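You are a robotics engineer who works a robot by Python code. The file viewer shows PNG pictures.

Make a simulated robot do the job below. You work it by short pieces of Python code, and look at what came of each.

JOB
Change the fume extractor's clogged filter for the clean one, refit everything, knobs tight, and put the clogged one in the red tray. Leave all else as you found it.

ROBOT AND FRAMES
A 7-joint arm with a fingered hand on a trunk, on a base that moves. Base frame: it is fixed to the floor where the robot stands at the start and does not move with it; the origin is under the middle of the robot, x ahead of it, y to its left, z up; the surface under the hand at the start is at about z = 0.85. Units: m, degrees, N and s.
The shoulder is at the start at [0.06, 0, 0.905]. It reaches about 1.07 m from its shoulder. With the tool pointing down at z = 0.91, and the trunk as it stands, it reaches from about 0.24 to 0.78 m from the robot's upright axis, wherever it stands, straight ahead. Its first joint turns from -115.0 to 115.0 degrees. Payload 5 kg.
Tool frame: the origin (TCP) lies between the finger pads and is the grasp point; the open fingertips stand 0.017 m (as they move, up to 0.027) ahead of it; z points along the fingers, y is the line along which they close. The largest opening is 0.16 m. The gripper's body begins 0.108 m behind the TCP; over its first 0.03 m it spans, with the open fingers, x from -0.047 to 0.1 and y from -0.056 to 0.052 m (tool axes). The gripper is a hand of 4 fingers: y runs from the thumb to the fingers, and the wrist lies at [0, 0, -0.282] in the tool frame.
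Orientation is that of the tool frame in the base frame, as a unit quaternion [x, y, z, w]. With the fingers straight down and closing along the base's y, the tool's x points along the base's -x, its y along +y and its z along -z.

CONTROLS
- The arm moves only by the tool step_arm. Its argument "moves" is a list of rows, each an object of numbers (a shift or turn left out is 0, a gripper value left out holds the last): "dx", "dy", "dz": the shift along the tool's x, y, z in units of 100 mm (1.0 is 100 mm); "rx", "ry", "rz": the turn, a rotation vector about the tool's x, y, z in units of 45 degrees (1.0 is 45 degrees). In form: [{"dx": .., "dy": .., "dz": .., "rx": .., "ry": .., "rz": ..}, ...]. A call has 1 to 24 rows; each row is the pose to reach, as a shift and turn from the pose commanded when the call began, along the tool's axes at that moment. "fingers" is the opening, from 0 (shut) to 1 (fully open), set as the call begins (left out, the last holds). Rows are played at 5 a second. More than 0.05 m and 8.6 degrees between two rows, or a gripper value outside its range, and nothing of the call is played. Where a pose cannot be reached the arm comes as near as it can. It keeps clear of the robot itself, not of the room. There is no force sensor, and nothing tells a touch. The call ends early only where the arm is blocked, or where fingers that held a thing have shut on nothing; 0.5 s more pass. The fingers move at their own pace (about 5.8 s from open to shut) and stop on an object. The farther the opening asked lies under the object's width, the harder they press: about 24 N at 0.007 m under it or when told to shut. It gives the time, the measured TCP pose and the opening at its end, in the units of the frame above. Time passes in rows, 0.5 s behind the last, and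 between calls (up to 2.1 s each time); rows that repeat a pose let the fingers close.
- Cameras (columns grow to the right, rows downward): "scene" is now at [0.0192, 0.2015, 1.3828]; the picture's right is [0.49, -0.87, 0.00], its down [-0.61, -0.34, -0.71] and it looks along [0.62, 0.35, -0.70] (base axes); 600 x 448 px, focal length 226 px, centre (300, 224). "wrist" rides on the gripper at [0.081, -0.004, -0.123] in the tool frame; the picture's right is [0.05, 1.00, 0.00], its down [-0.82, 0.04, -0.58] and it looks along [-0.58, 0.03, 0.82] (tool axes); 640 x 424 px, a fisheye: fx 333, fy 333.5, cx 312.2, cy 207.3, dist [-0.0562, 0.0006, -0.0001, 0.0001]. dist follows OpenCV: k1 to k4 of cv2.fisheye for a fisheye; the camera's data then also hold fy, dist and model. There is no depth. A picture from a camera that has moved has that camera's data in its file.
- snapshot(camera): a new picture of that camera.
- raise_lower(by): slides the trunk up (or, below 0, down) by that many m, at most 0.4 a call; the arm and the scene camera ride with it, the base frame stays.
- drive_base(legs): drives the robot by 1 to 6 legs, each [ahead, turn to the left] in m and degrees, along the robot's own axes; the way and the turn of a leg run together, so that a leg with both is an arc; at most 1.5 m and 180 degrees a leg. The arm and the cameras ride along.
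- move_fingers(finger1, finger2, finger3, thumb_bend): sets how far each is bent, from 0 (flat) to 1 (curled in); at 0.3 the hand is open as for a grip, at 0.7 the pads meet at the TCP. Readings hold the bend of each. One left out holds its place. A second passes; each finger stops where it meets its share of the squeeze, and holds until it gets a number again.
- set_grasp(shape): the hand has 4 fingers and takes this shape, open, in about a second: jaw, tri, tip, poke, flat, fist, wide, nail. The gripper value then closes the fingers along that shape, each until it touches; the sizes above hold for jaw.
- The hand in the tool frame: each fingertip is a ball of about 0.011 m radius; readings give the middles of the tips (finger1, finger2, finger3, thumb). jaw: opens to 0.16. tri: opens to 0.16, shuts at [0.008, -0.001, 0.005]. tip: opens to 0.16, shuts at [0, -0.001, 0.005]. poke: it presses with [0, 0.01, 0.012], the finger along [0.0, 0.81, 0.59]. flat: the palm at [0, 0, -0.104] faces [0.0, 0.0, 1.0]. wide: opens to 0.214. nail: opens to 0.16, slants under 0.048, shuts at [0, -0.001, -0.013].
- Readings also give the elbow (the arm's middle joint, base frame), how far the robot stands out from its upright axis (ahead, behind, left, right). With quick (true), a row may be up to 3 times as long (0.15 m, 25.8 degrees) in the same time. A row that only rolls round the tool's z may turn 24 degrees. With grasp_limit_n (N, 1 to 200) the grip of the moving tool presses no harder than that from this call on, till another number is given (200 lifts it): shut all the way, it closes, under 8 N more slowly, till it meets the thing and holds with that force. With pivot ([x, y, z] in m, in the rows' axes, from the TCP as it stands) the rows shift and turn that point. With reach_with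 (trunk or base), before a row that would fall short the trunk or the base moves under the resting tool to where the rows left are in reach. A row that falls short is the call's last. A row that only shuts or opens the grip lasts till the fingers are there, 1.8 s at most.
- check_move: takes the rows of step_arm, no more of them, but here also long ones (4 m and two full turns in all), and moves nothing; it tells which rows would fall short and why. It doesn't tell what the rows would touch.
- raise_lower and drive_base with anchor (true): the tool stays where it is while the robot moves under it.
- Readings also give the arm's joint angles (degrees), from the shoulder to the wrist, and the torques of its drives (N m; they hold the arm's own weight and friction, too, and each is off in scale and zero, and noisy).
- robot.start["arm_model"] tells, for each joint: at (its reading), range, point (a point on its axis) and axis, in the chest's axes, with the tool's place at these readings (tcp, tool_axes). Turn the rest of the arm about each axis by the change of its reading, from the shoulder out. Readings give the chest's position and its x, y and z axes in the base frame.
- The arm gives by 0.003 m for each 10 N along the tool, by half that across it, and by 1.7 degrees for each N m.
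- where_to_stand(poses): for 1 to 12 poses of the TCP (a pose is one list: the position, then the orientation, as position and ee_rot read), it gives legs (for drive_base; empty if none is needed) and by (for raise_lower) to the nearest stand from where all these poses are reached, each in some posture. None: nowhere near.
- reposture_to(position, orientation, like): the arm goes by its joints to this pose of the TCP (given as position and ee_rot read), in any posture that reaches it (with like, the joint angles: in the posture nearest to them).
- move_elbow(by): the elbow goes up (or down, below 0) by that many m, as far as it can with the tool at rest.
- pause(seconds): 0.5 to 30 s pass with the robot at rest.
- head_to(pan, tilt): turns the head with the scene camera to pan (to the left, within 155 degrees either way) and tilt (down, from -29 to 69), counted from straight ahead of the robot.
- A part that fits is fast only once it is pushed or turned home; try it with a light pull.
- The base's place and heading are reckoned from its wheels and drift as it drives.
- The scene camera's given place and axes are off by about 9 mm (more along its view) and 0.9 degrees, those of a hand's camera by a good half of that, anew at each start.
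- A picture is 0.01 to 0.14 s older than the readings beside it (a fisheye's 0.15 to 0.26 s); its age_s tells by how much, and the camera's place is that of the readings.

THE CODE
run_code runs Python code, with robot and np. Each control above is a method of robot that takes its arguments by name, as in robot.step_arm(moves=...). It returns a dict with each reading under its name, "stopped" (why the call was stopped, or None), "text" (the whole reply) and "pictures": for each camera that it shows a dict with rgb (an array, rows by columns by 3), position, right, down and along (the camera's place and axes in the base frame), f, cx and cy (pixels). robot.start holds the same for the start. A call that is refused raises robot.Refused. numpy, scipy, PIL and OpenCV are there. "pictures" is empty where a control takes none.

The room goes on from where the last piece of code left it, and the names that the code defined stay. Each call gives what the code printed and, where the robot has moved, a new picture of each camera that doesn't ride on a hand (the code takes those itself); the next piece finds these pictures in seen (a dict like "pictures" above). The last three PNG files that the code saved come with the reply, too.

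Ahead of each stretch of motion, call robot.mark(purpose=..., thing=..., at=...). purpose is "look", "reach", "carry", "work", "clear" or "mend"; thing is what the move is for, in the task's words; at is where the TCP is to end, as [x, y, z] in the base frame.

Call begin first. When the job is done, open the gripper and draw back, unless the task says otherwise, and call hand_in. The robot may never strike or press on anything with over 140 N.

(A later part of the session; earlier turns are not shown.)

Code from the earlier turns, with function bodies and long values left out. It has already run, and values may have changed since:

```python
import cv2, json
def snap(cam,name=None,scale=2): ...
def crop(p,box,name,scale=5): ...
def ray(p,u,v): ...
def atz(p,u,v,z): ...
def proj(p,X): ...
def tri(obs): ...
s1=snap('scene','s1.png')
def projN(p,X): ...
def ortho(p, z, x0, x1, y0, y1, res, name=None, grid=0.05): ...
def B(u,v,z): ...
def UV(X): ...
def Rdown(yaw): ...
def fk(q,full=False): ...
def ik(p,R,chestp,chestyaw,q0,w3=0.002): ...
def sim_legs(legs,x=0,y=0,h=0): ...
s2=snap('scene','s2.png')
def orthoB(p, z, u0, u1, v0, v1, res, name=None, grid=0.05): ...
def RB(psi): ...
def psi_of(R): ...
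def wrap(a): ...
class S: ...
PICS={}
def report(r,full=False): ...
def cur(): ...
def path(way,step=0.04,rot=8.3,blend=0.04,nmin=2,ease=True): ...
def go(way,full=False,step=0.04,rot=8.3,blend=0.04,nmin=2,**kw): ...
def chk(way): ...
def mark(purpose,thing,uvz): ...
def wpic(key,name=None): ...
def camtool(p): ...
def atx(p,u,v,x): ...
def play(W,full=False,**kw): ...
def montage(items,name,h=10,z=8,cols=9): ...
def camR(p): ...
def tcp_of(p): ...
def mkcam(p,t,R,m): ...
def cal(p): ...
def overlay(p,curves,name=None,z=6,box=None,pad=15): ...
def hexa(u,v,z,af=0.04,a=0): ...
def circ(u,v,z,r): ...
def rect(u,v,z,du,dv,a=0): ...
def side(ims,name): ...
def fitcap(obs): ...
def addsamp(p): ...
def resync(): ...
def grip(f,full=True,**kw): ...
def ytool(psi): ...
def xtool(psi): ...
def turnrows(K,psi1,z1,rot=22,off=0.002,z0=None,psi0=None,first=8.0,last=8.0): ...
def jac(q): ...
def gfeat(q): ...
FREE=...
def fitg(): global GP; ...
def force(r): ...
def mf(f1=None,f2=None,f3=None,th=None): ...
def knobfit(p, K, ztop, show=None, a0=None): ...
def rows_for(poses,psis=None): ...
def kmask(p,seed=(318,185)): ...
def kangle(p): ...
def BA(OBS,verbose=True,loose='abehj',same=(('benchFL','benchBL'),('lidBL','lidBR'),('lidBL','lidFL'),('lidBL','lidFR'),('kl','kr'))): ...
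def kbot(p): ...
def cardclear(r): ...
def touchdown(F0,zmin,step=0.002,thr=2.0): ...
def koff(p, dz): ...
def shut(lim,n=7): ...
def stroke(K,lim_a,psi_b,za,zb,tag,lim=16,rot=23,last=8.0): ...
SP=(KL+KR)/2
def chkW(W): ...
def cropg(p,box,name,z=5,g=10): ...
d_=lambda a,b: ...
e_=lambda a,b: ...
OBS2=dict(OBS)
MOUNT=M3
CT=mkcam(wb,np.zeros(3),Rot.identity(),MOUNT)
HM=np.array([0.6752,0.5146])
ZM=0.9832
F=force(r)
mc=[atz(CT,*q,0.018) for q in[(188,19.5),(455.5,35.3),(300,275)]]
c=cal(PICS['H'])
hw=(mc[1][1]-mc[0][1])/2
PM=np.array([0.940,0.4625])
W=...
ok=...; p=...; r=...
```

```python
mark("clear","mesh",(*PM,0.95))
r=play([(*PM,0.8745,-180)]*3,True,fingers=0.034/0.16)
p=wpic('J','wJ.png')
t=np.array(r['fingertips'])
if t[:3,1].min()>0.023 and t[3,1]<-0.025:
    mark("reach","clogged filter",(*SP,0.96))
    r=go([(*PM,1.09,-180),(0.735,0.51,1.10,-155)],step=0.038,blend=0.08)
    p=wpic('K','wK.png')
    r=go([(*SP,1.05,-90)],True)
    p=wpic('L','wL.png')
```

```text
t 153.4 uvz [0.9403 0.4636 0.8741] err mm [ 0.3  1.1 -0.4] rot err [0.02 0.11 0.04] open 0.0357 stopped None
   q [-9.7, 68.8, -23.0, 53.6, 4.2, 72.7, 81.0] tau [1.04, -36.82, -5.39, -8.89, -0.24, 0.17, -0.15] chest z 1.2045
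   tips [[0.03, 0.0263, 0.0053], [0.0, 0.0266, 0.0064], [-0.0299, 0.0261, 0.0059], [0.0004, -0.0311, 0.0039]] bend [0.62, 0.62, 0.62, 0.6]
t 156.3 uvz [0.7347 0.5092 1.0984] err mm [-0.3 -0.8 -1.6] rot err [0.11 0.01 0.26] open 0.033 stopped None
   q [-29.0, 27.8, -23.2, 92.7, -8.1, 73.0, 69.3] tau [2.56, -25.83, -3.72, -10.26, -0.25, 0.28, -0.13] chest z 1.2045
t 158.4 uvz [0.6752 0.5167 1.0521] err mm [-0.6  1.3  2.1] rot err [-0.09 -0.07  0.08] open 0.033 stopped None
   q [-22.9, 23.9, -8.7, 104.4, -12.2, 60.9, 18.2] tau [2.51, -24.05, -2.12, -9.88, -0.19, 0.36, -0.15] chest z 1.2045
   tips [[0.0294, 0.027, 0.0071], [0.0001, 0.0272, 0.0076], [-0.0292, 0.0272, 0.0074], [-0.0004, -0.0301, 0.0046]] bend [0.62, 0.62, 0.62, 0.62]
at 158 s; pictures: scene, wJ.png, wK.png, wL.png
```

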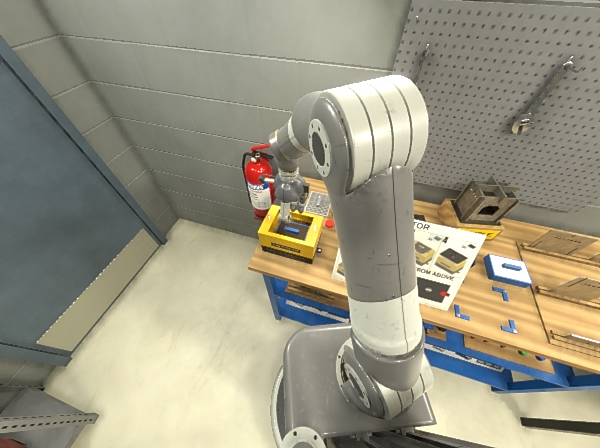

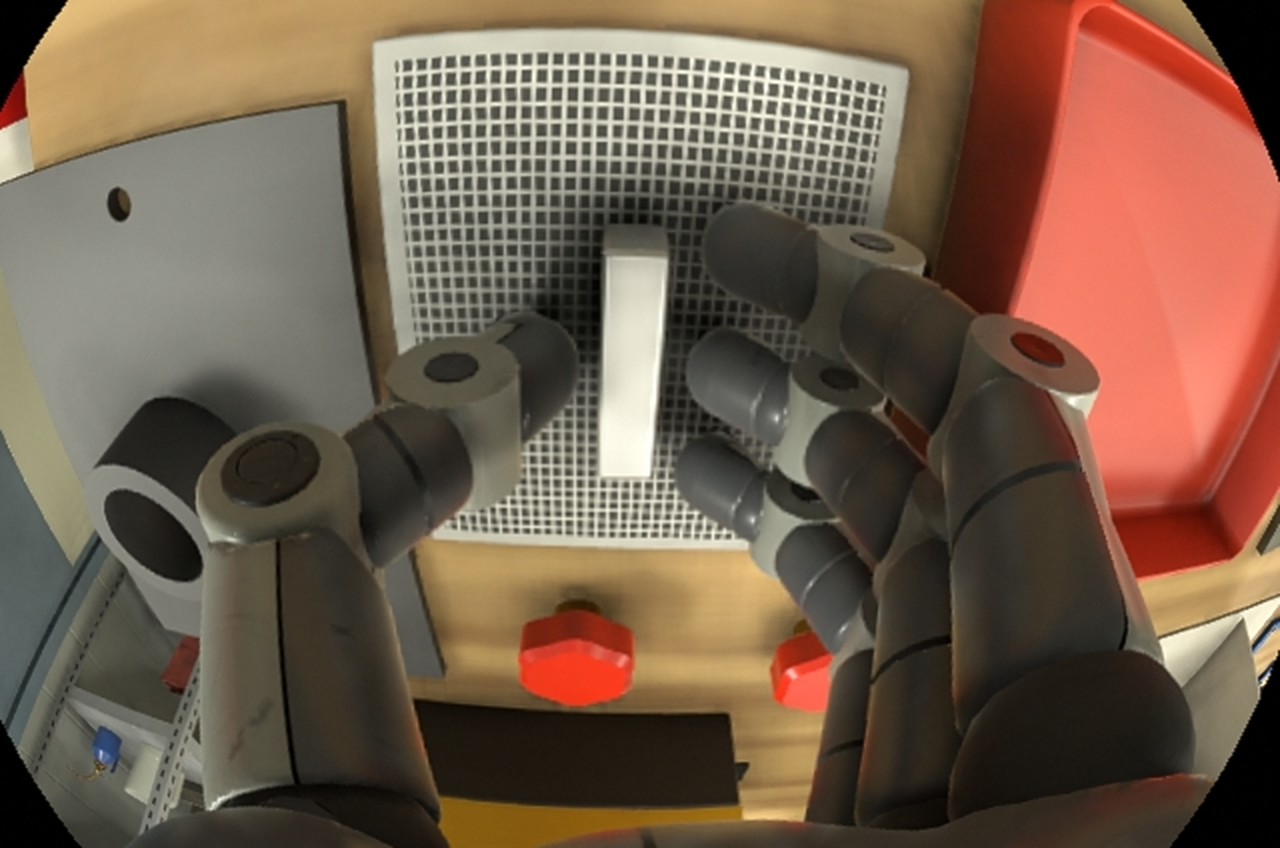

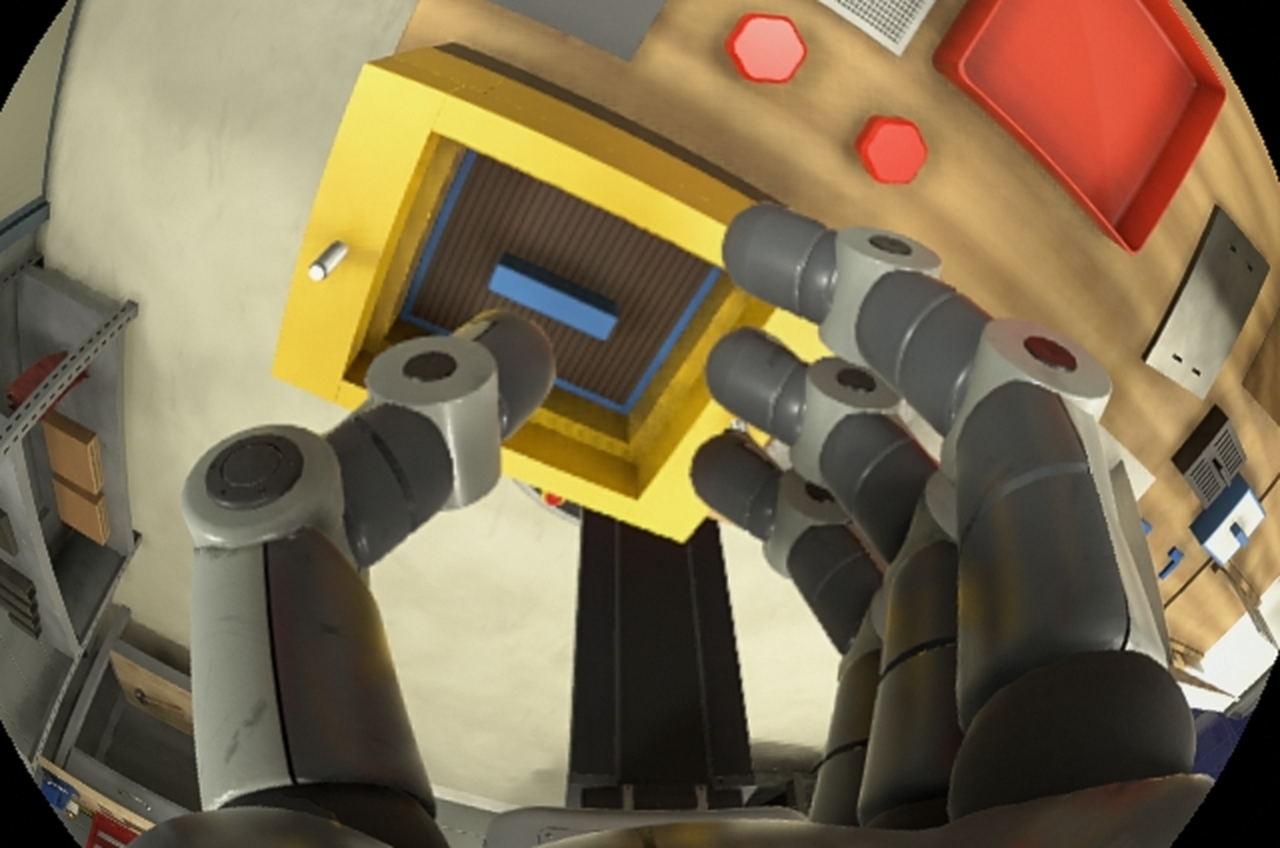

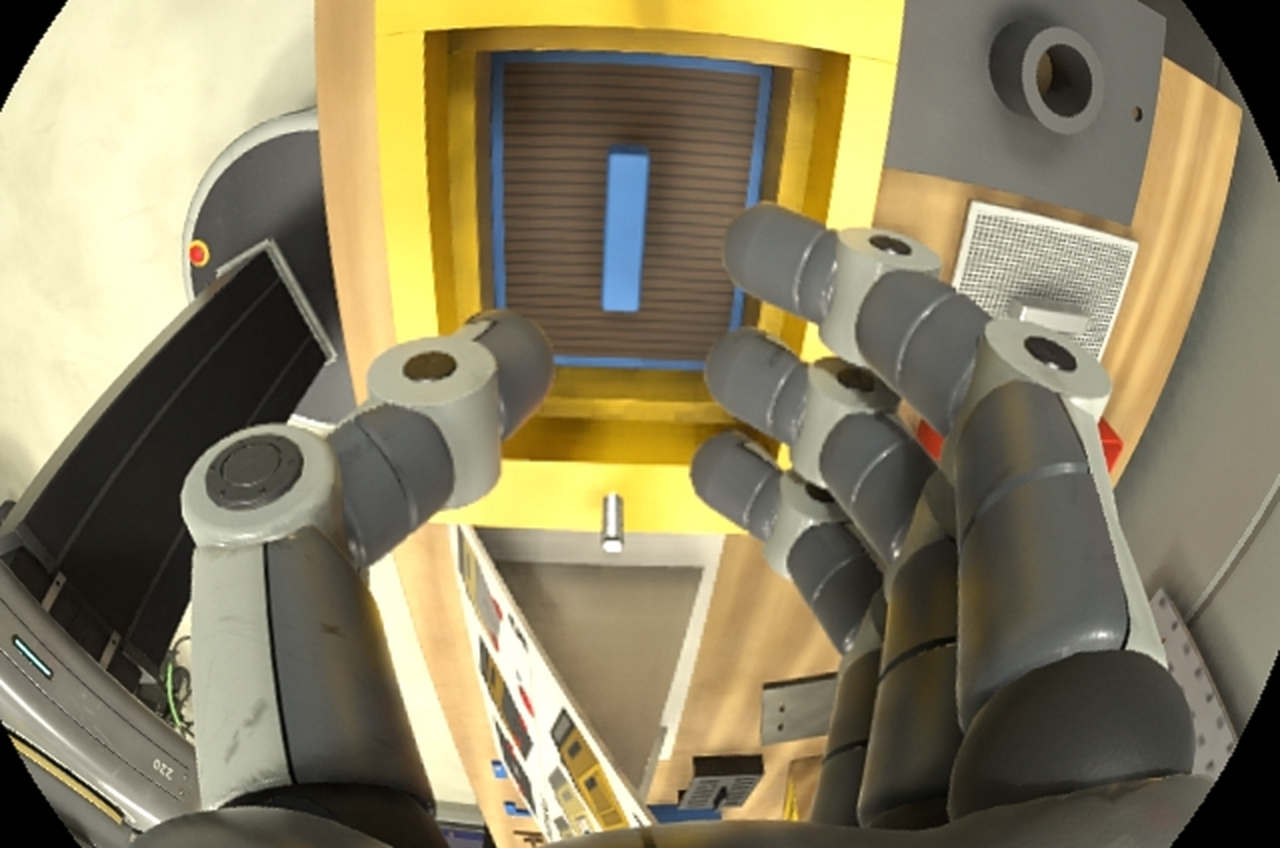

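```python
p=wpic('L');addsamp(p);FREE.append(S.last)
cropg(PICS['K'],(150,40,390,280),'c0.png',4)
cropg(PICS['L'],(200,0,440,290),'c1.png',4)
```

```text
at 158 s; pictures: c0.png, c1.png
```

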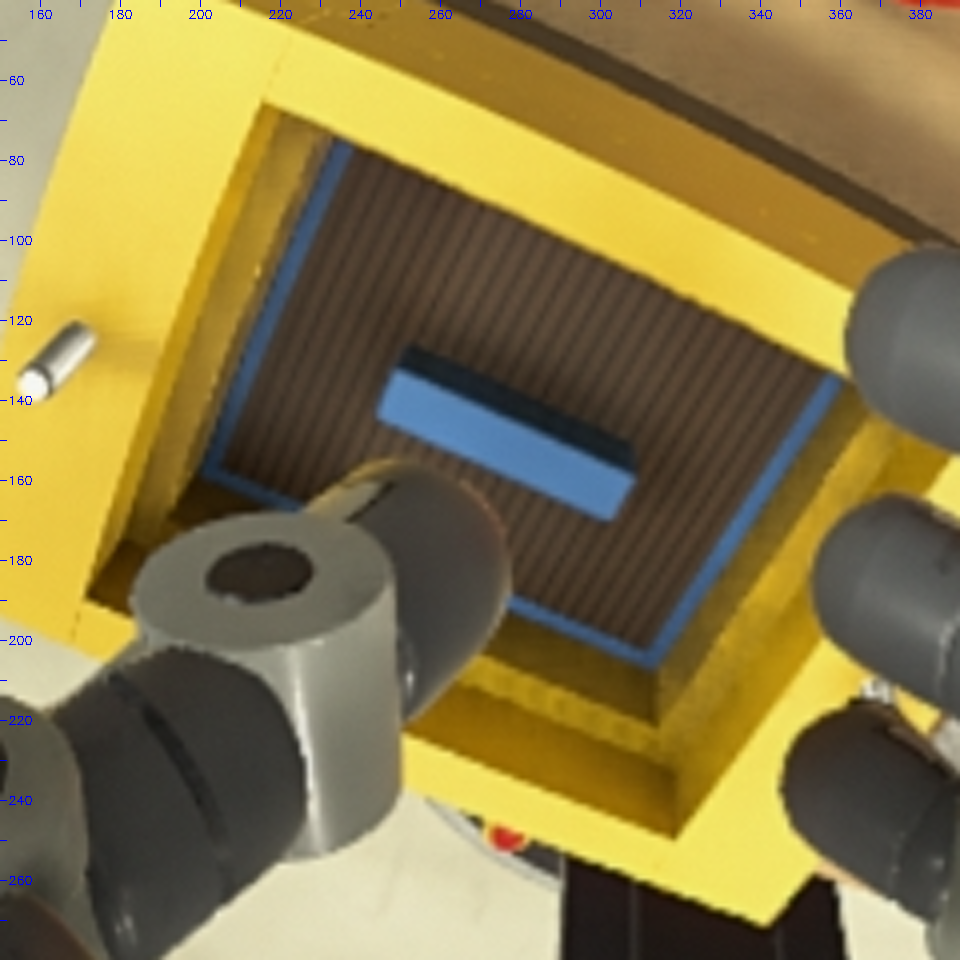

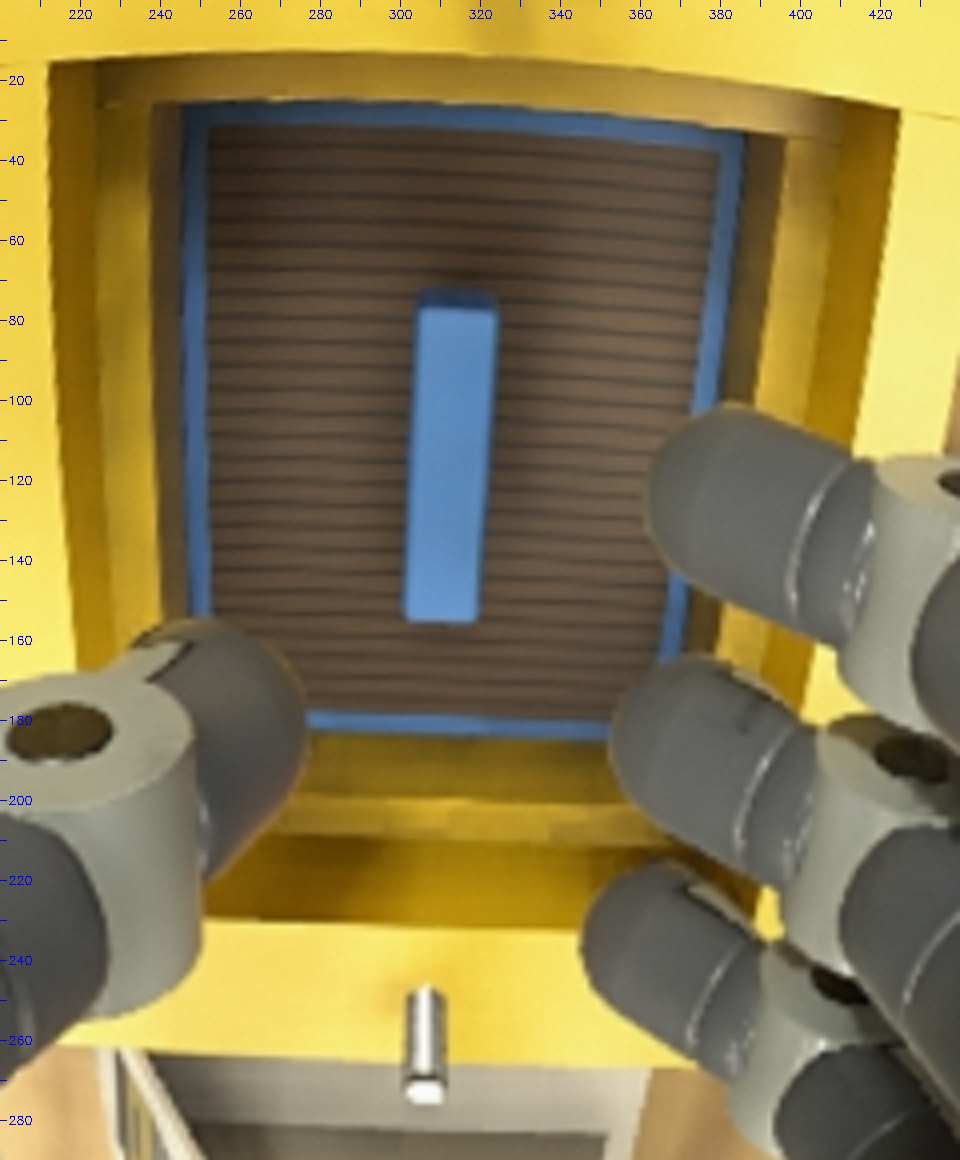

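```python
k_=lambda a,b:(150+a/4,40+b/4)
OBS3={k:dict(v) for k,v in OBS2.items()}
OBS3.update({
 'fBL':{'K':k_(397,366),'L':e_(498,311)},'fFL':{'K':k_(373,415),'L':e_(418,307)},
 'fBR':{'K':k_(637,480),'L':e_(478,624)},'fFR':{'K':k_(610,524),'L':e_(403,622)},
 'recFL':{'K':k_(86,597),'L':e_(50,63),'E':e_(96,51),'F':(171,19)},
 'recFR':{'K':k_(676,840),'D':d_(610,810),'F':(210,296.5)},
})
OBS3['recBL'].update(K=k_(263,100),L=e_(899,110),F=(487,43));OBS3['studL']['K']=k_(33,385);OBS3['studR'].update(L=e_(425,1091),F=(309.5,354))
OBS3['hBR']['F']=(328,240);OBS3['hFR']['F']=(304,239.5)
M4,C4,P4=BA(OBS3,verbose=False,loose='abehjDK',same=(('benchFL','benchBL'),('lidBL','lidBR'),('lidBL','lidFL'),('lidBL','lidFR'),('kl','kr'),('hBL','hFL'),('hBL','hBR'),('hBL','hFR'),('fBL','fFL'),('fBL','fBR'),('fBL','fFR'),('recBL','recFL'),('recBL','recFR')))
print(M4-MOUNT)
for n in('hBL','hFR','fBL','fFL','fBR','fFR','recBL','recFL','recFR','studL','studR','lidBL'): print(n,UV(P4[n]))
cK,cL=C4['K'],C4['L']
for z in(0.960,0.958,0.956): print(z,'well',UV(atz(cK,*k_(658,729),z)),[UV(atz(cL,*e_(*q),z)) for q in[(150,102),(784,137),(430,800)]])
for z in(0.940,0.938,0.936,0.934): print(z,'frame',UV(atz(cK,*k_(656,671),z)),UV(atz(cK,*k_(200,474),z)),[UV(atz(cL,*e_(*q),z)) for q in[(183,200),(739,200),(430,735)]],'hfoot',UV(atz(cK,*k_(410,341),z)))
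```

```text
[ 0.0001  0.     -0.0001 -0.0003  0.0003 -0.0006]
hBL [0.6806 0.5444 0.9799]
hFR [0.6686 0.485  0.9798]
fBL [0.6812 0.5447 0.9531]
fFL [0.668  0.5448 0.953 ]
fBR [0.6811 0.4855 0.9532]
fFR [0.6677 0.4854 0.9531]
recBL [0.7341 0.5896 0.9848]
recFL [0.6148 0.5893 0.9847]
recFR [0.6151 0.4405 0.9847]
studL [0.6761 0.6072 1.0114]
studR [0.6747 0.422  1.0086]
lidBL [0.7497 0.6245 0.9907]
0.96 well [0.6255 0.4504 0.96  ] [array([0.6243, 0.5809, 0.96  ]), array([0.724 , 0.5808, 0.96  ]), array([0.6742, 0.4508, 0.96  ])]
0.958 well [0.6242 0.4497 0.958 ] [array([0.6239, 0.5808, 0.958 ]), array([0.7245, 0.5806, 0.958 ]), array([0.6743, 0.4494, 0.958 ])]
0.956 well [0.6228 0.4489 0.956 ] [array([0.6234, 0.5807, 0.956 ]), array([0.7251, 0.5805, 0.956 ]), array([0.6743, 0.448 , 0.956 ])]
0.94 frame [0.6282 0.4522 0.94  ] [0.6282 0.5781 0.94  ] [array([0.6261, 0.5611, 0.94  ]), array([0.7225, 0.5665, 0.94  ]), array([0.6741, 0.4531, 0.94  ])] hfoot [0.6826 0.5443 0.94  ]
0.938 frame [0.627  0.4515 0.938 ] [0.6269 0.5783 0.938 ] [array([0.6258, 0.5608, 0.938 ]), array([0.723 , 0.5662, 0.938 ]), array([0.6742, 0.4519, 0.938 ])] hfoot [0.6817 0.5443 0.938 ]
0.936 frame [0.6257 0.4508 0.936 ] [0.6257 0.5785 0.936 ] [array([0.6254, 0.5605, 0.936 ]), array([0.7234, 0.566 , 0.936 ]), array([0.6742, 0.4506, 0.936 ])] hfoot [0.6809 0.5442 0.936 ]
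0.934 frame [0.6245 0.4501 0.934 ] [0.6244 0.5788 0.934 ] [array([0.6251, 0.5602, 0.934 ]), array([0.7239, 0.5657, 0.934 ]), array([0.6743, 0.4494, 0.934 ])] hfoot [0.68   0.5442 0.934 ]
at 158 s; pictures: none, as the robot has not moved
```

```python
print([atx(CT,*q,0.0) for q in[(163.5,217),(172,210),(184,201)]])
HF=np.array([0.6747,0.5149]);ZF=0.9560
r=play([(*HF,z,-90) for z in(1.042,1.025,1.005,0.987,0.974,0.965,0.959,ZF)],True,fingers=0.024/0.16);F=force(r);print(F)
p=wpic('M','wM.png');print(UV(tcp_of(p)[0]))
overlay(cal(p),[rect(*HF,0.953,0.0133,0.06),rect(*HF,0.937,0.098,0.128),rect(0.6745,0.515,0.985,0.119,0.149),rect(0.6743,0.5151,0.958,0.1006,0.1312)],'c0.png',z=3)
```

```text
[array([ 0.    , -0.0623, -0.0227]), array([ 0.    , -0.0601, -0.0178]), array([ 0.    , -0.0567, -0.0111])]
t 160.5 uvz [0.6752 0.516  0.9575] err mm [0.5 1.1 1.5] rot err [-0.17  0.44 -0.08] open 0.0234 stopped None
   q [-21.6, 32.4, -7.3, 107.2, -6.5, 48.0, 20.8] tau [1.41, -23.9, -0.33, -6.21, -0.08, 0.72, -0.32] chest z 1.2045
   tips [[0.0297, 0.022, 0.0056], [0.0004, 0.0227, 0.0057], [-0.0303, 0.0216, 0.0069], [0.0003, -0.0244, 0.0042]] bend [0.64, 0.64, 0.64, 0.64]
[-2.1991  0.5909 -3.8206  0.1684]
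[0.6746 0.5156 0.9572]
at 160 s; pictures: scene, wM.png, c0.png
```

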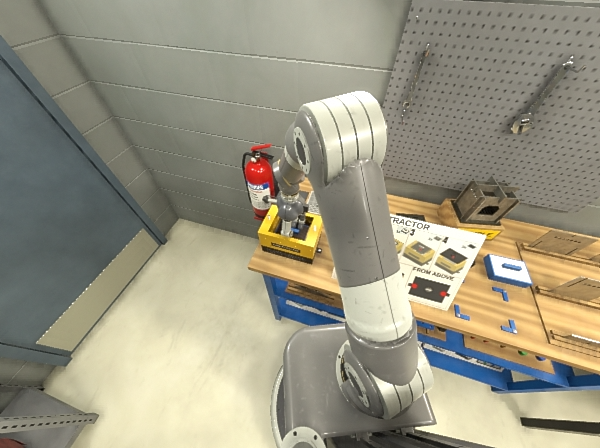

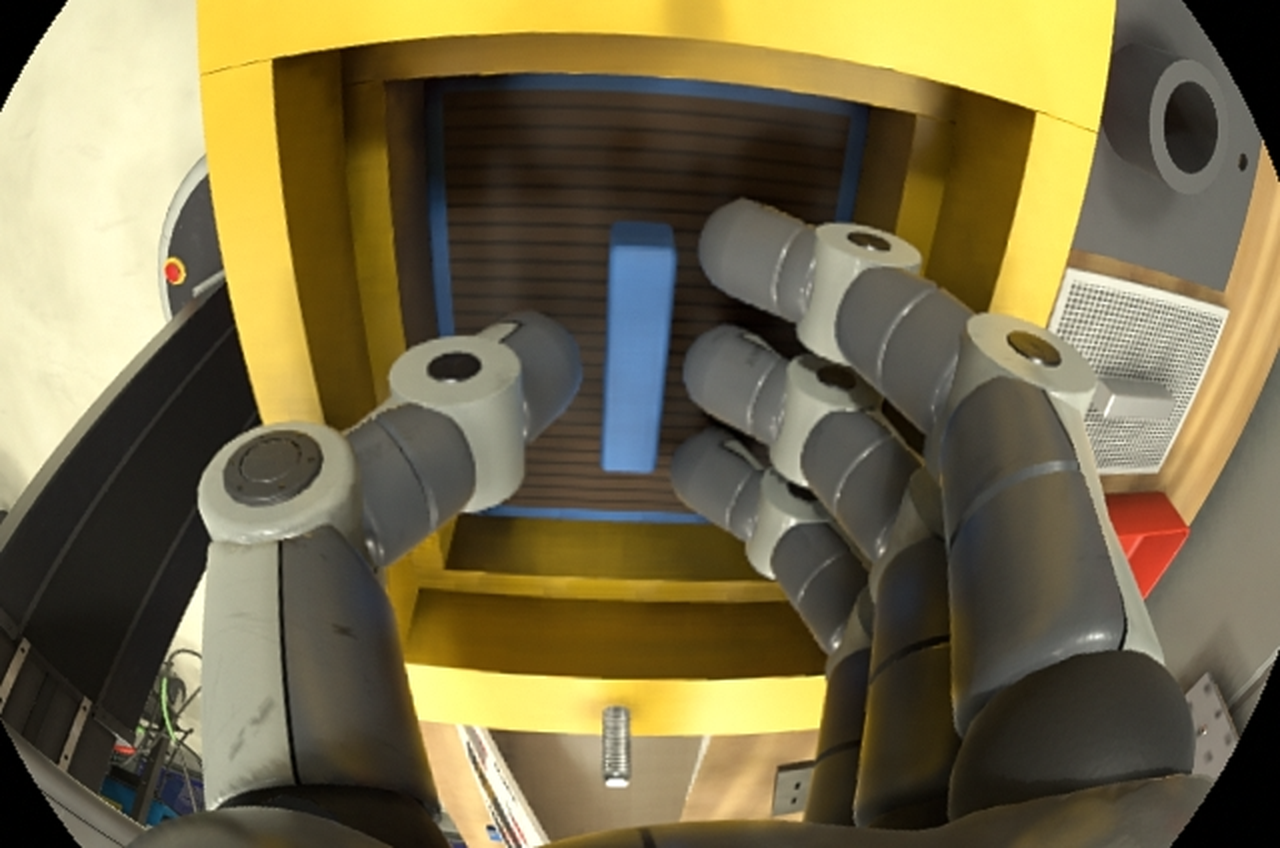

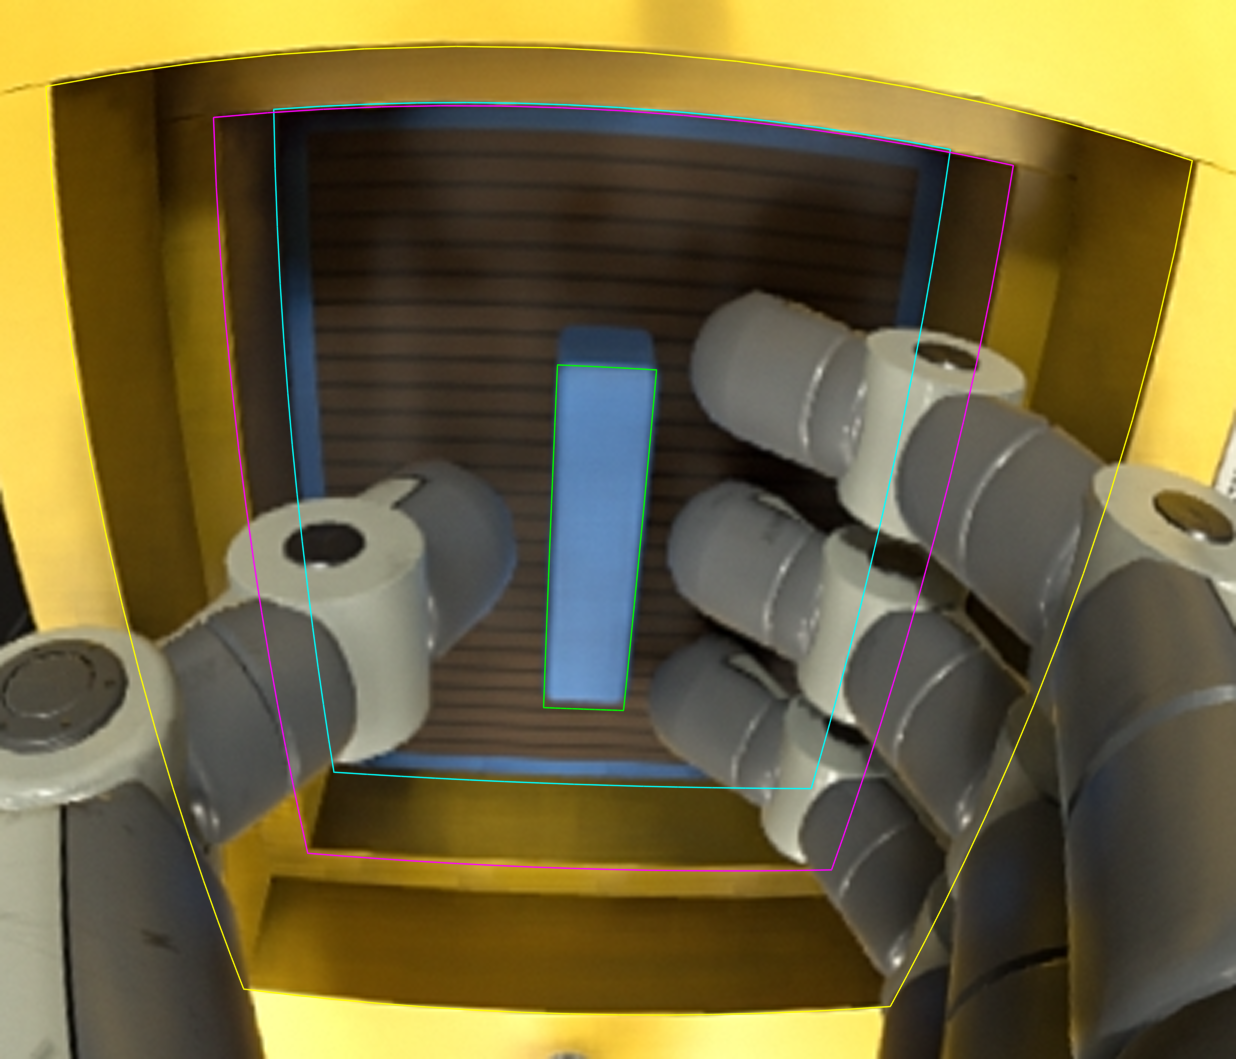

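```python
ZF=0.955
r=play([(*HF,ZF,-90)]*6,True,fingers=0.0,grasp_limit_n=20);F=force(r);print(F)
p=wpic('N','wN.png');print(UV(tcp_of(p)[0]))
```

```text
t 161.8 uvz [0.674  0.513  0.9551] err mm [-0.7 -1.9  0.1] rot err [-0.25 -0.04 -0.08] open 0.0105 stopped None
   q [-21.8, 32.4, -7.4, 107.7, -6.5, 47.1, 21.3] tau [1.05, -27.2, -2.53, -6.63, -0.18, 0.45, -0.12] chest z 1.2045
   tips [[0.0302, 0.0154, 0.0063], [-0.0001, 0.0163, 0.0063], [-0.0304, 0.0159, 0.0051], [0.0007, -0.0161, 0.004]] bend [0.68, 0.67, 0.67, 0.68]
[-0.7279 -0.7633  0.3893 -0.0315]
[0.6737 0.5145 0.9547]
at 162 s; pictures: scene, wN.png
```

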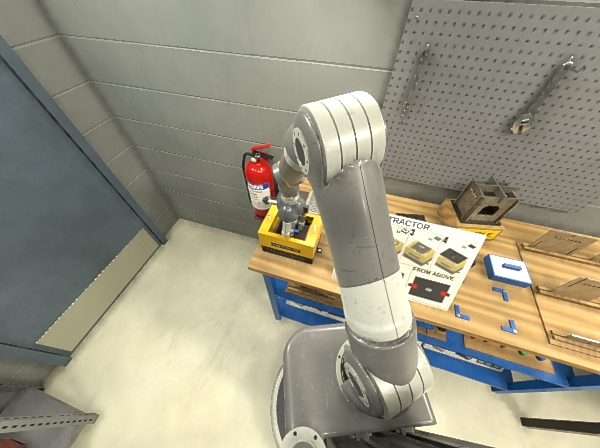

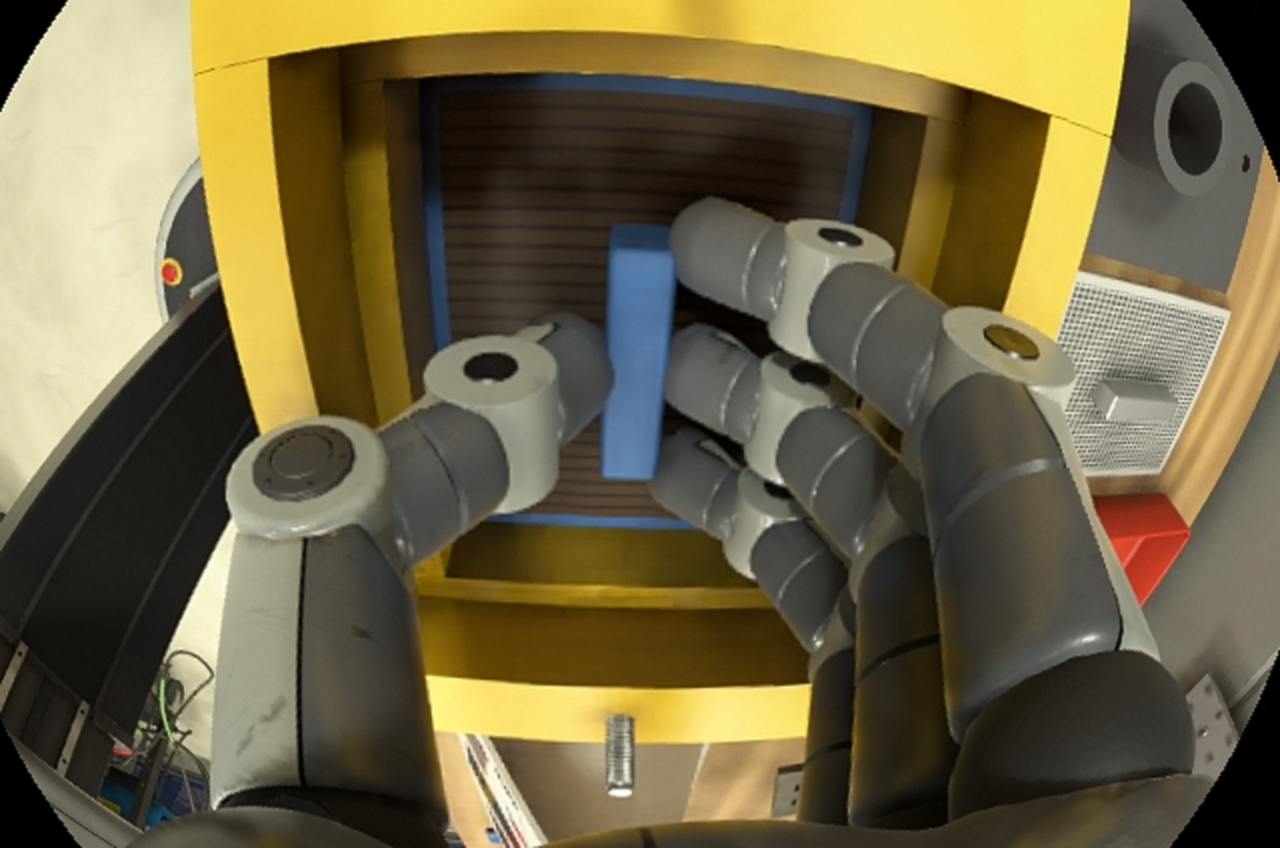

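```python
def handle_px(p):
    im=p['rgb'].astype(float)[100:260,285:350];m=(im[...,2]-im[...,0]>25)&(im[...,2]>im[...,0]*1.35)
    n,l,st,ce=cv2.connectedComponentsWithStats(m.astype(np.uint8));i=1+np.argmax(st[1:,4]);ys,xs=np.nonzero(l==i)
    return np.array([xs.mean()+285.5,ys.min()+100,ys.max()+101])
ref=handle_px(PICS['N']);print(ref)
TR=np.array([0.955,0.292])
mark("carry","clogged filter",(*TR,0.905))
r=play([(*HF,z,-90) for z in(0.958,0.962,0.967)]);F=force(r);print(F)
p=wpic('O');h=handle_px(p);print(h)
if F[2]<8 and abs(h[2]-ref[2])<3:
    r=play([(*HF,z,-90) for z in(0.973,0.982,0.992,1.003,1.015,1.03,1.048,1.068,1.085)],True);print(force(r))
p=wpic('P','wP.png');print(handle_px(p))
sP=snap('scene');crop(sP,(230,150,360,280),'c0.png',7)
```

```text
[318.6647 113.     239.    ]
t 162.7 uvz [0.6741 0.5153 0.9663] err mm [-0.6  0.4 -0.7] rot err [-0.19 -0.13 -0.02] open 0.0105 stopped None
   q [-22.1, 31.2, -7.6, 107.6, -7.1, 48.4, 21.1] tau [1.81, -26.34, -1.7, -7.58, -0.01, 0.72, -0.15] chest z 1.2045
[-1.502  -0.2308  1.2279 -0.0488]
[318.5917 113.     239.    ]
t 165.0 uvz [0.6756 0.5146 1.0866] err mm [ 0.9 -0.3  1.6] rot err [-0.19 -0.13 -0.08] open 0.0104 stopped None
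   q [-22.9, 21.1, -8.8, 102.7, -14.5, 66.3, 17.1] tau [2.4, -25.59, -2.88, -10.0, -0.17, 0.35, -0.3] chest z 1.2045
   tips [[0.0302, 0.0154, 0.0063], [-0.0001, 0.0163, 0.0063], [-0.0304, 0.0159, 0.0051], [0.0007, -0.0161, 0.004]] bend [0.68, 0.67, 0.67, 0.68]
[-0.1873 -0.899   3.2591  0.0385]
[318.617 112.    240.   ]
at 165 s; pictures: scene, wP.png, c0.png
```

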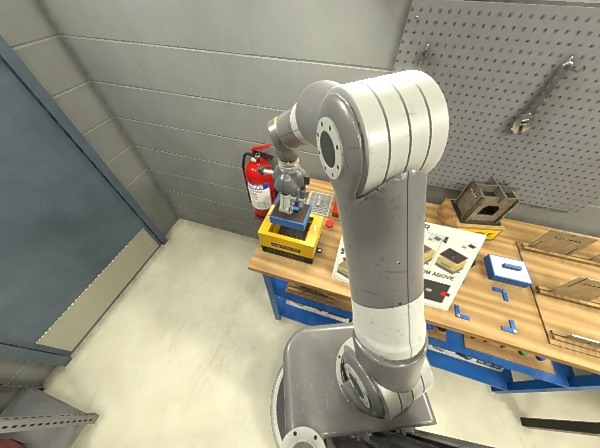

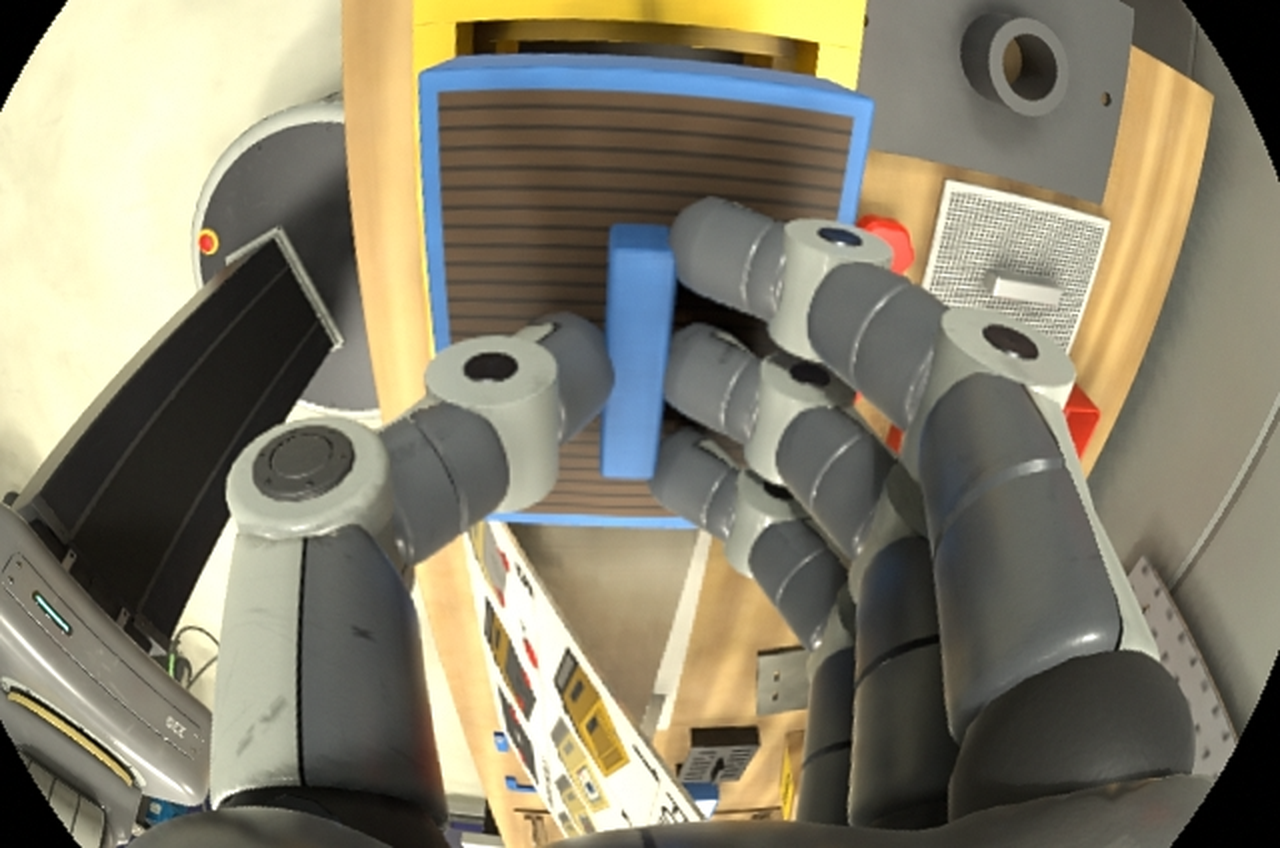

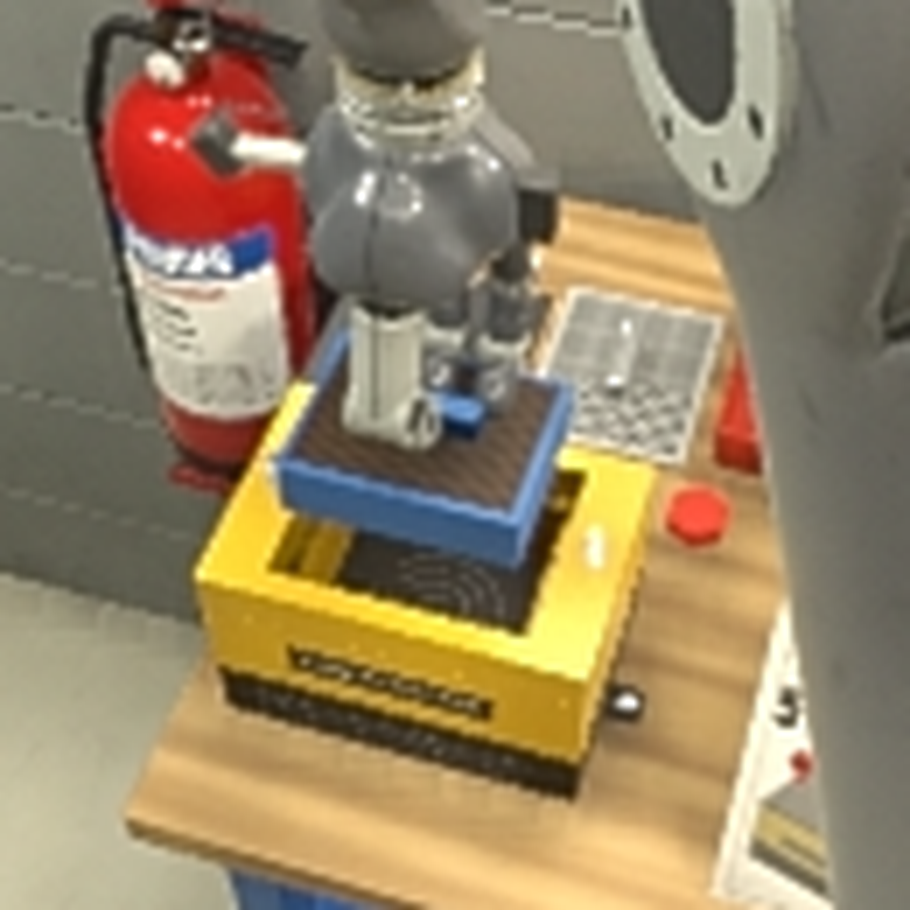

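```python
fc=[atz(CT,*q,0.019) for q in[(209.3,36),(437,50),(300,263.5)]];print(fc)
hb=atx(CT,320,28.3,fc[0][0]);print('bottom edge',hb)
cK=C4['K'];print('tray',[UV(atz(cK,*q,0.889)) for q in[(476,33),(567,127),(613,49)]],UV(atz(cal(PICS['J']),545,0,0.889)))
TR=np.array([0.957,0.292])
W=list(path([(0.83,0.49,1.10,-90),(*TR,1.03,-90),(*TR,0.935,-90)],step=0.036,blend=0.05))+[(*TR,0.923,-90),(*TR,0.917,-90)]
if chkW(W):
    r=play(W,True);F0=force(r);print(F0,cardclear(r))
    p=wpic('Q0','wQ0.png')
    if F0[2]>-2:
        r=play([(*TR,0.913,-90),(*TR,0.910,-90)]);d=force(r)-F0;print(d)
        ok=d[2]<-2.4 or touchdown(F0,0.900,0.002,2.4)
    p=wpic('Q','wQ.png');print(ok,cur(),handle_px(p))
```

```text
[array([ 0.0645, -0.0489,  0.019 ]), array([0.0645, 0.0492, 0.019 ]), array([-0.0637, -0.0059,  0.019 ])]
bottom edge [ 0.0645 -0.0009  0.0601]
tray [array([0.8748, 0.3906, 0.889 ]), array([0.8764, 0.1934, 0.889 ]), array([1.0364, 0.1908, 0.889 ])] [1.0408 0.3843 0.889 ]
17 every row is in reach
t 168.7 uvz [0.9588 0.2929 0.9161] err mm [ 1.8  0.9 -0.9] rot err [-0.16  0.03 -0.08] open 0.0104 stopped None
   q [9.2, 58.5, -9.0, 64.3, -9.9, 68.0, -14.8] tau [1.81, -38.18, -2.78, -9.41, -0.17, 0.21, 0.0] chest z 1.2045
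   tips [[0.0302, 0.0154, 0.0063], [-0.0001, 0.0163, 0.0063], [-0.0304, 0.0159, 0.0051], [0.0007, -0.0161, 0.004]] bend [0.68, 0.67, 0.67, 0.68]
[ 0.2768 -0.0101  1.0561 -0.1223] 0.18020474504815853
t 169.5 uvz [0.9577 0.2941 0.9085] err mm [ 0.7  2.1 -1.5] rot err [-0.16  0.03 -0.08] open 0.0096 stopped None
   q [9.2, 59.1, -8.9, 64.2, -9.7, 67.4, -14.6] tau [1.35, -37.45, -3.01, -9.3, -0.19, 0.22, -0.22] chest z 1.2045
[-0.2658  0.0323 -0.5311  0.184 ]
t 169.8 uvz [0.9578 0.2942 0.9082] err mm [0.8 2.2 0.2] rot err [-0.19 -0.13 -0.08] open 0.0091 stopped None
   q [9.2, 59.2, -8.9, 64.1, -9.6, 67.3, -14.6] tau [2.18, -35.38, -2.87, -9.83, -0.01, 0.2, -0.14] chest z 1.2046
   dF [ 0.7  0.3 -2.5  0. ]
True [  0.957   0.292   0.908 -90.   ] [317.6724 112.     239.    ]
at 170 s; pictures: scene, wQ0.png, wQ.png
```

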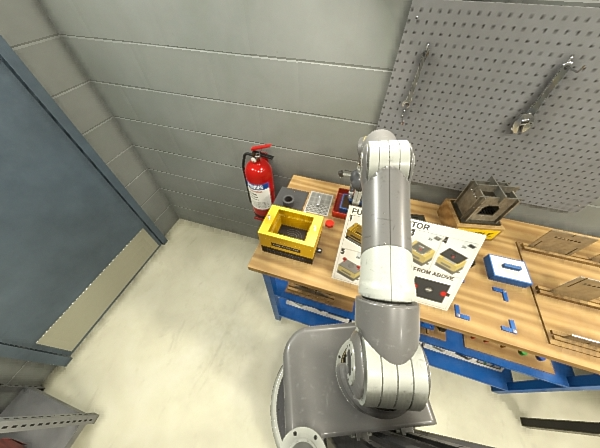

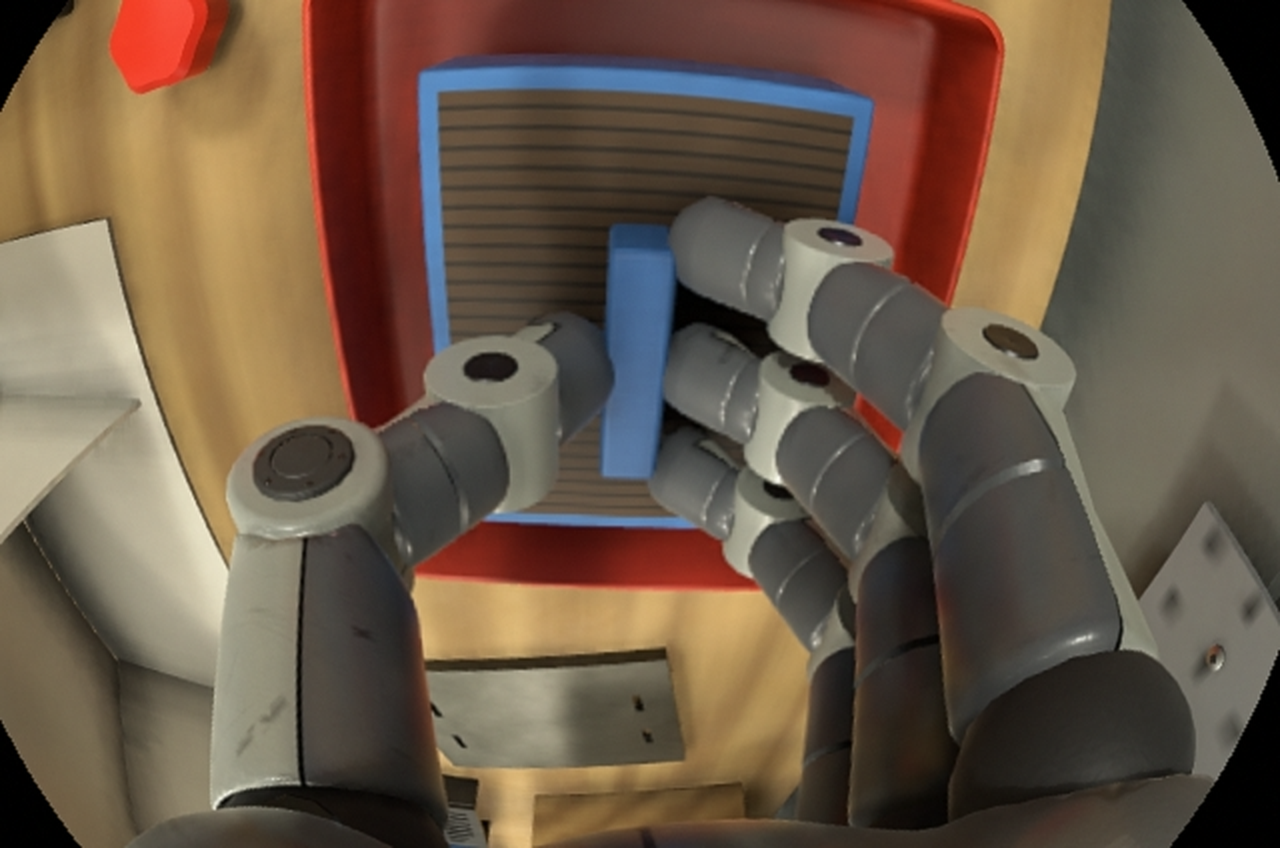

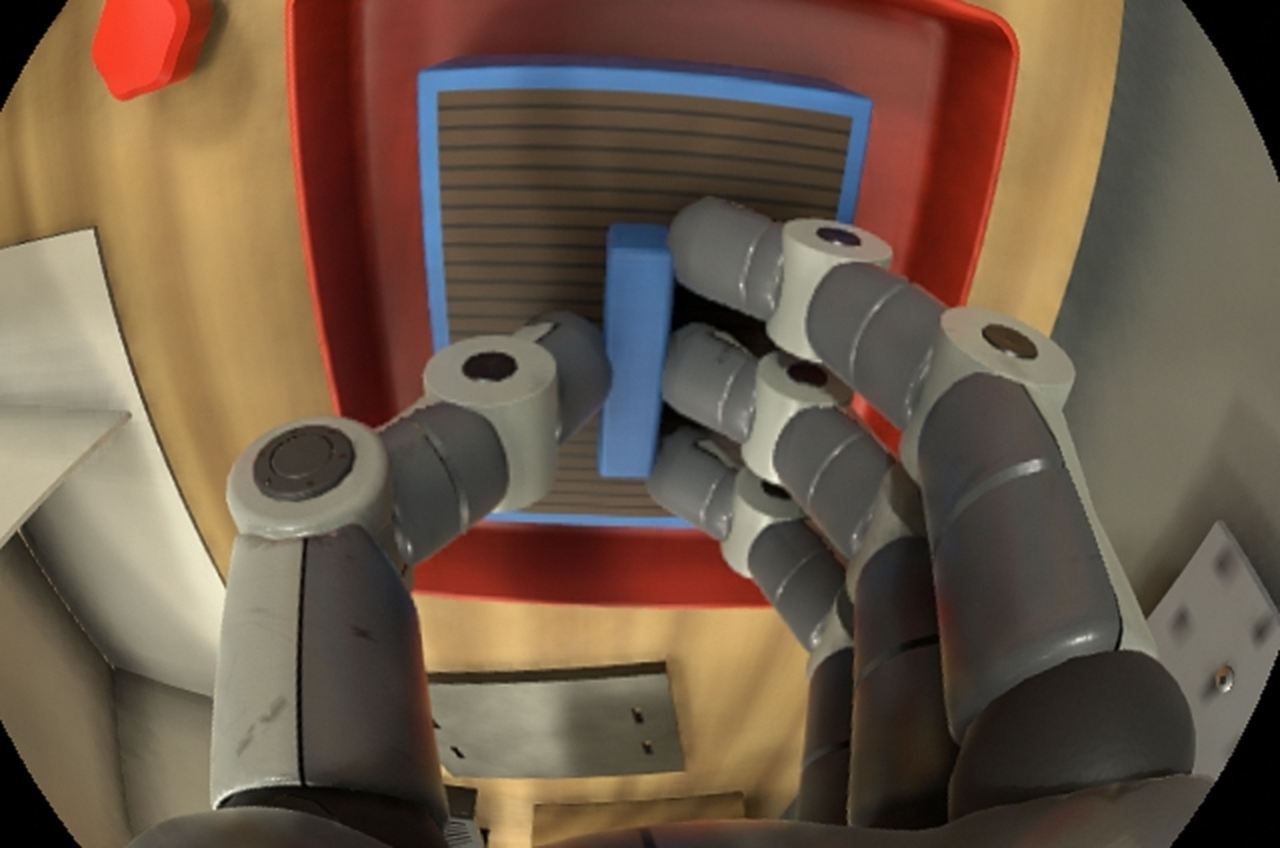

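```python
mark("clear","clogged filter",(*TR,0.98))
r=play([(*TR,0.909,-90)]*3,True,fingers=0.034/0.16)
p=wpic('R','wR.png')
for pic,uv in[(s2,(493,178)),(s2,(473,181)),(s2,(517,187)),(s1,(418,182))]:
    print([UV(atz(pic,*uv,z)) for z in(1.0,1.05,1.1,1.15)])
for uv in[(252,293),(232,292),(215,286),(280,274),(203,265)]:
    print('w1',[UV(atz(C4['1'],*uv,z)) for z in(1.0,1.05,1.1,1.15)])
print('clean',UV(atz(C4['1'],173.5,166.7,0.904)),UV(atz(s2,511.5,265.5,0.904)),UV(atz(C4['K'],620,268,0.904)))
print('cardTR',UV(atz(C4['1'],222,151.5,1.1135)),UV(atz(s2,486.5,235,1.1135)))
```

```text
t 170.9 uvz [0.957  0.2918 0.9083] err mm [ 0.  -0.2 -0.7] rot err [-0.16  0.03 -0.08] open 0.0353 stopped None
   q [9.3, 59.2, -8.9, 64.1, -9.6, 67.4, -14.7] tau [0.9, -36.13, -2.77, -8.65, -0.07, 0.19, -0.05] chest z 1.2045
   tips [[0.0297, 0.0262, 0.0063], [0.0005, 0.0286, 0.0057], [-0.0297, 0.026, 0.0058], [-0.0007, -0.0304, 0.0044]] bend [0.62, 0.61, 0.62, 0.61]
[array([ 1.1806, -0.2761,  1.    ]), array([ 1.1055, -0.232 ,  1.05  ]), array([ 1.0304, -0.1879,  1.1   ]), array([ 0.9553, -0.1439,  1.15  ])]
[array([ 1.132 , -0.1874,  1.    ]), array([ 1.0605, -0.1499,  1.05  ]), array([ 0.989 , -0.1124,  1.1   ]), array([ 0.9175, -0.075 ,  1.15  ])]
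[array([ 1.1462, -0.3632,  1.    ]), array([ 1.0736, -0.3126,  1.05  ]), array([ 1.0011, -0.2621,  1.1   ]), array([ 0.9286, -0.2115,  1.15  ])]
[array([ 1.1931, -0.2542,  1.    ]), array([ 1.112 , -0.2221,  1.05  ]), array([ 1.0309, -0.19  ,  1.1   ]), array([ 0.9498, -0.158 ,  1.15  ])]
w1 [array([ 1.1589, -0.2505,  1.    ]), array([ 1.1045, -0.2204,  1.05  ]), array([ 1.05  , -0.1903,  1.1   ]), array([ 0.9955, -0.1602,  1.15  ])]
w1 [array([ 1.1424, -0.3032,  1.    ]), array([ 1.0894, -0.2684,  1.05  ]), array([ 1.0364, -0.2336,  1.1   ]), array([ 0.9834, -0.1988,  1.15  ])]
w1 [array([ 1.1089, -0.3389,  1.    ]), array([ 1.0589, -0.301 ,  1.05  ]), array([ 1.0089, -0.263 ,  1.1   ]), array([ 0.9589, -0.225 ,  1.15  ])]
w1 [array([ 1.1073, -0.1515,  1.    ]), array([ 1.0574, -0.1302,  1.05  ]), array([ 1.0075, -0.1089,  1.1   ]), array([ 0.9577, -0.0876,  1.15  ])]
w1 [array([ 1.0281, -0.3316,  1.    ]), array([ 0.9852, -0.2943,  1.05  ]), array([ 0.9424, -0.257 ,  1.1   ]), array([ 0.8996, -0.2197,  1.15  ])]
clean [ 0.7924 -0.3216  0.904 ] [ 0.7923 -0.3254  0.904 ] [ 0.7983 -0.3157  0.904 ]
cardTR [ 0.7165 -0.1003  1.1135] [ 0.7156 -0.1041  1.1135]
at 171 s; pictures: scene, wR.png
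```

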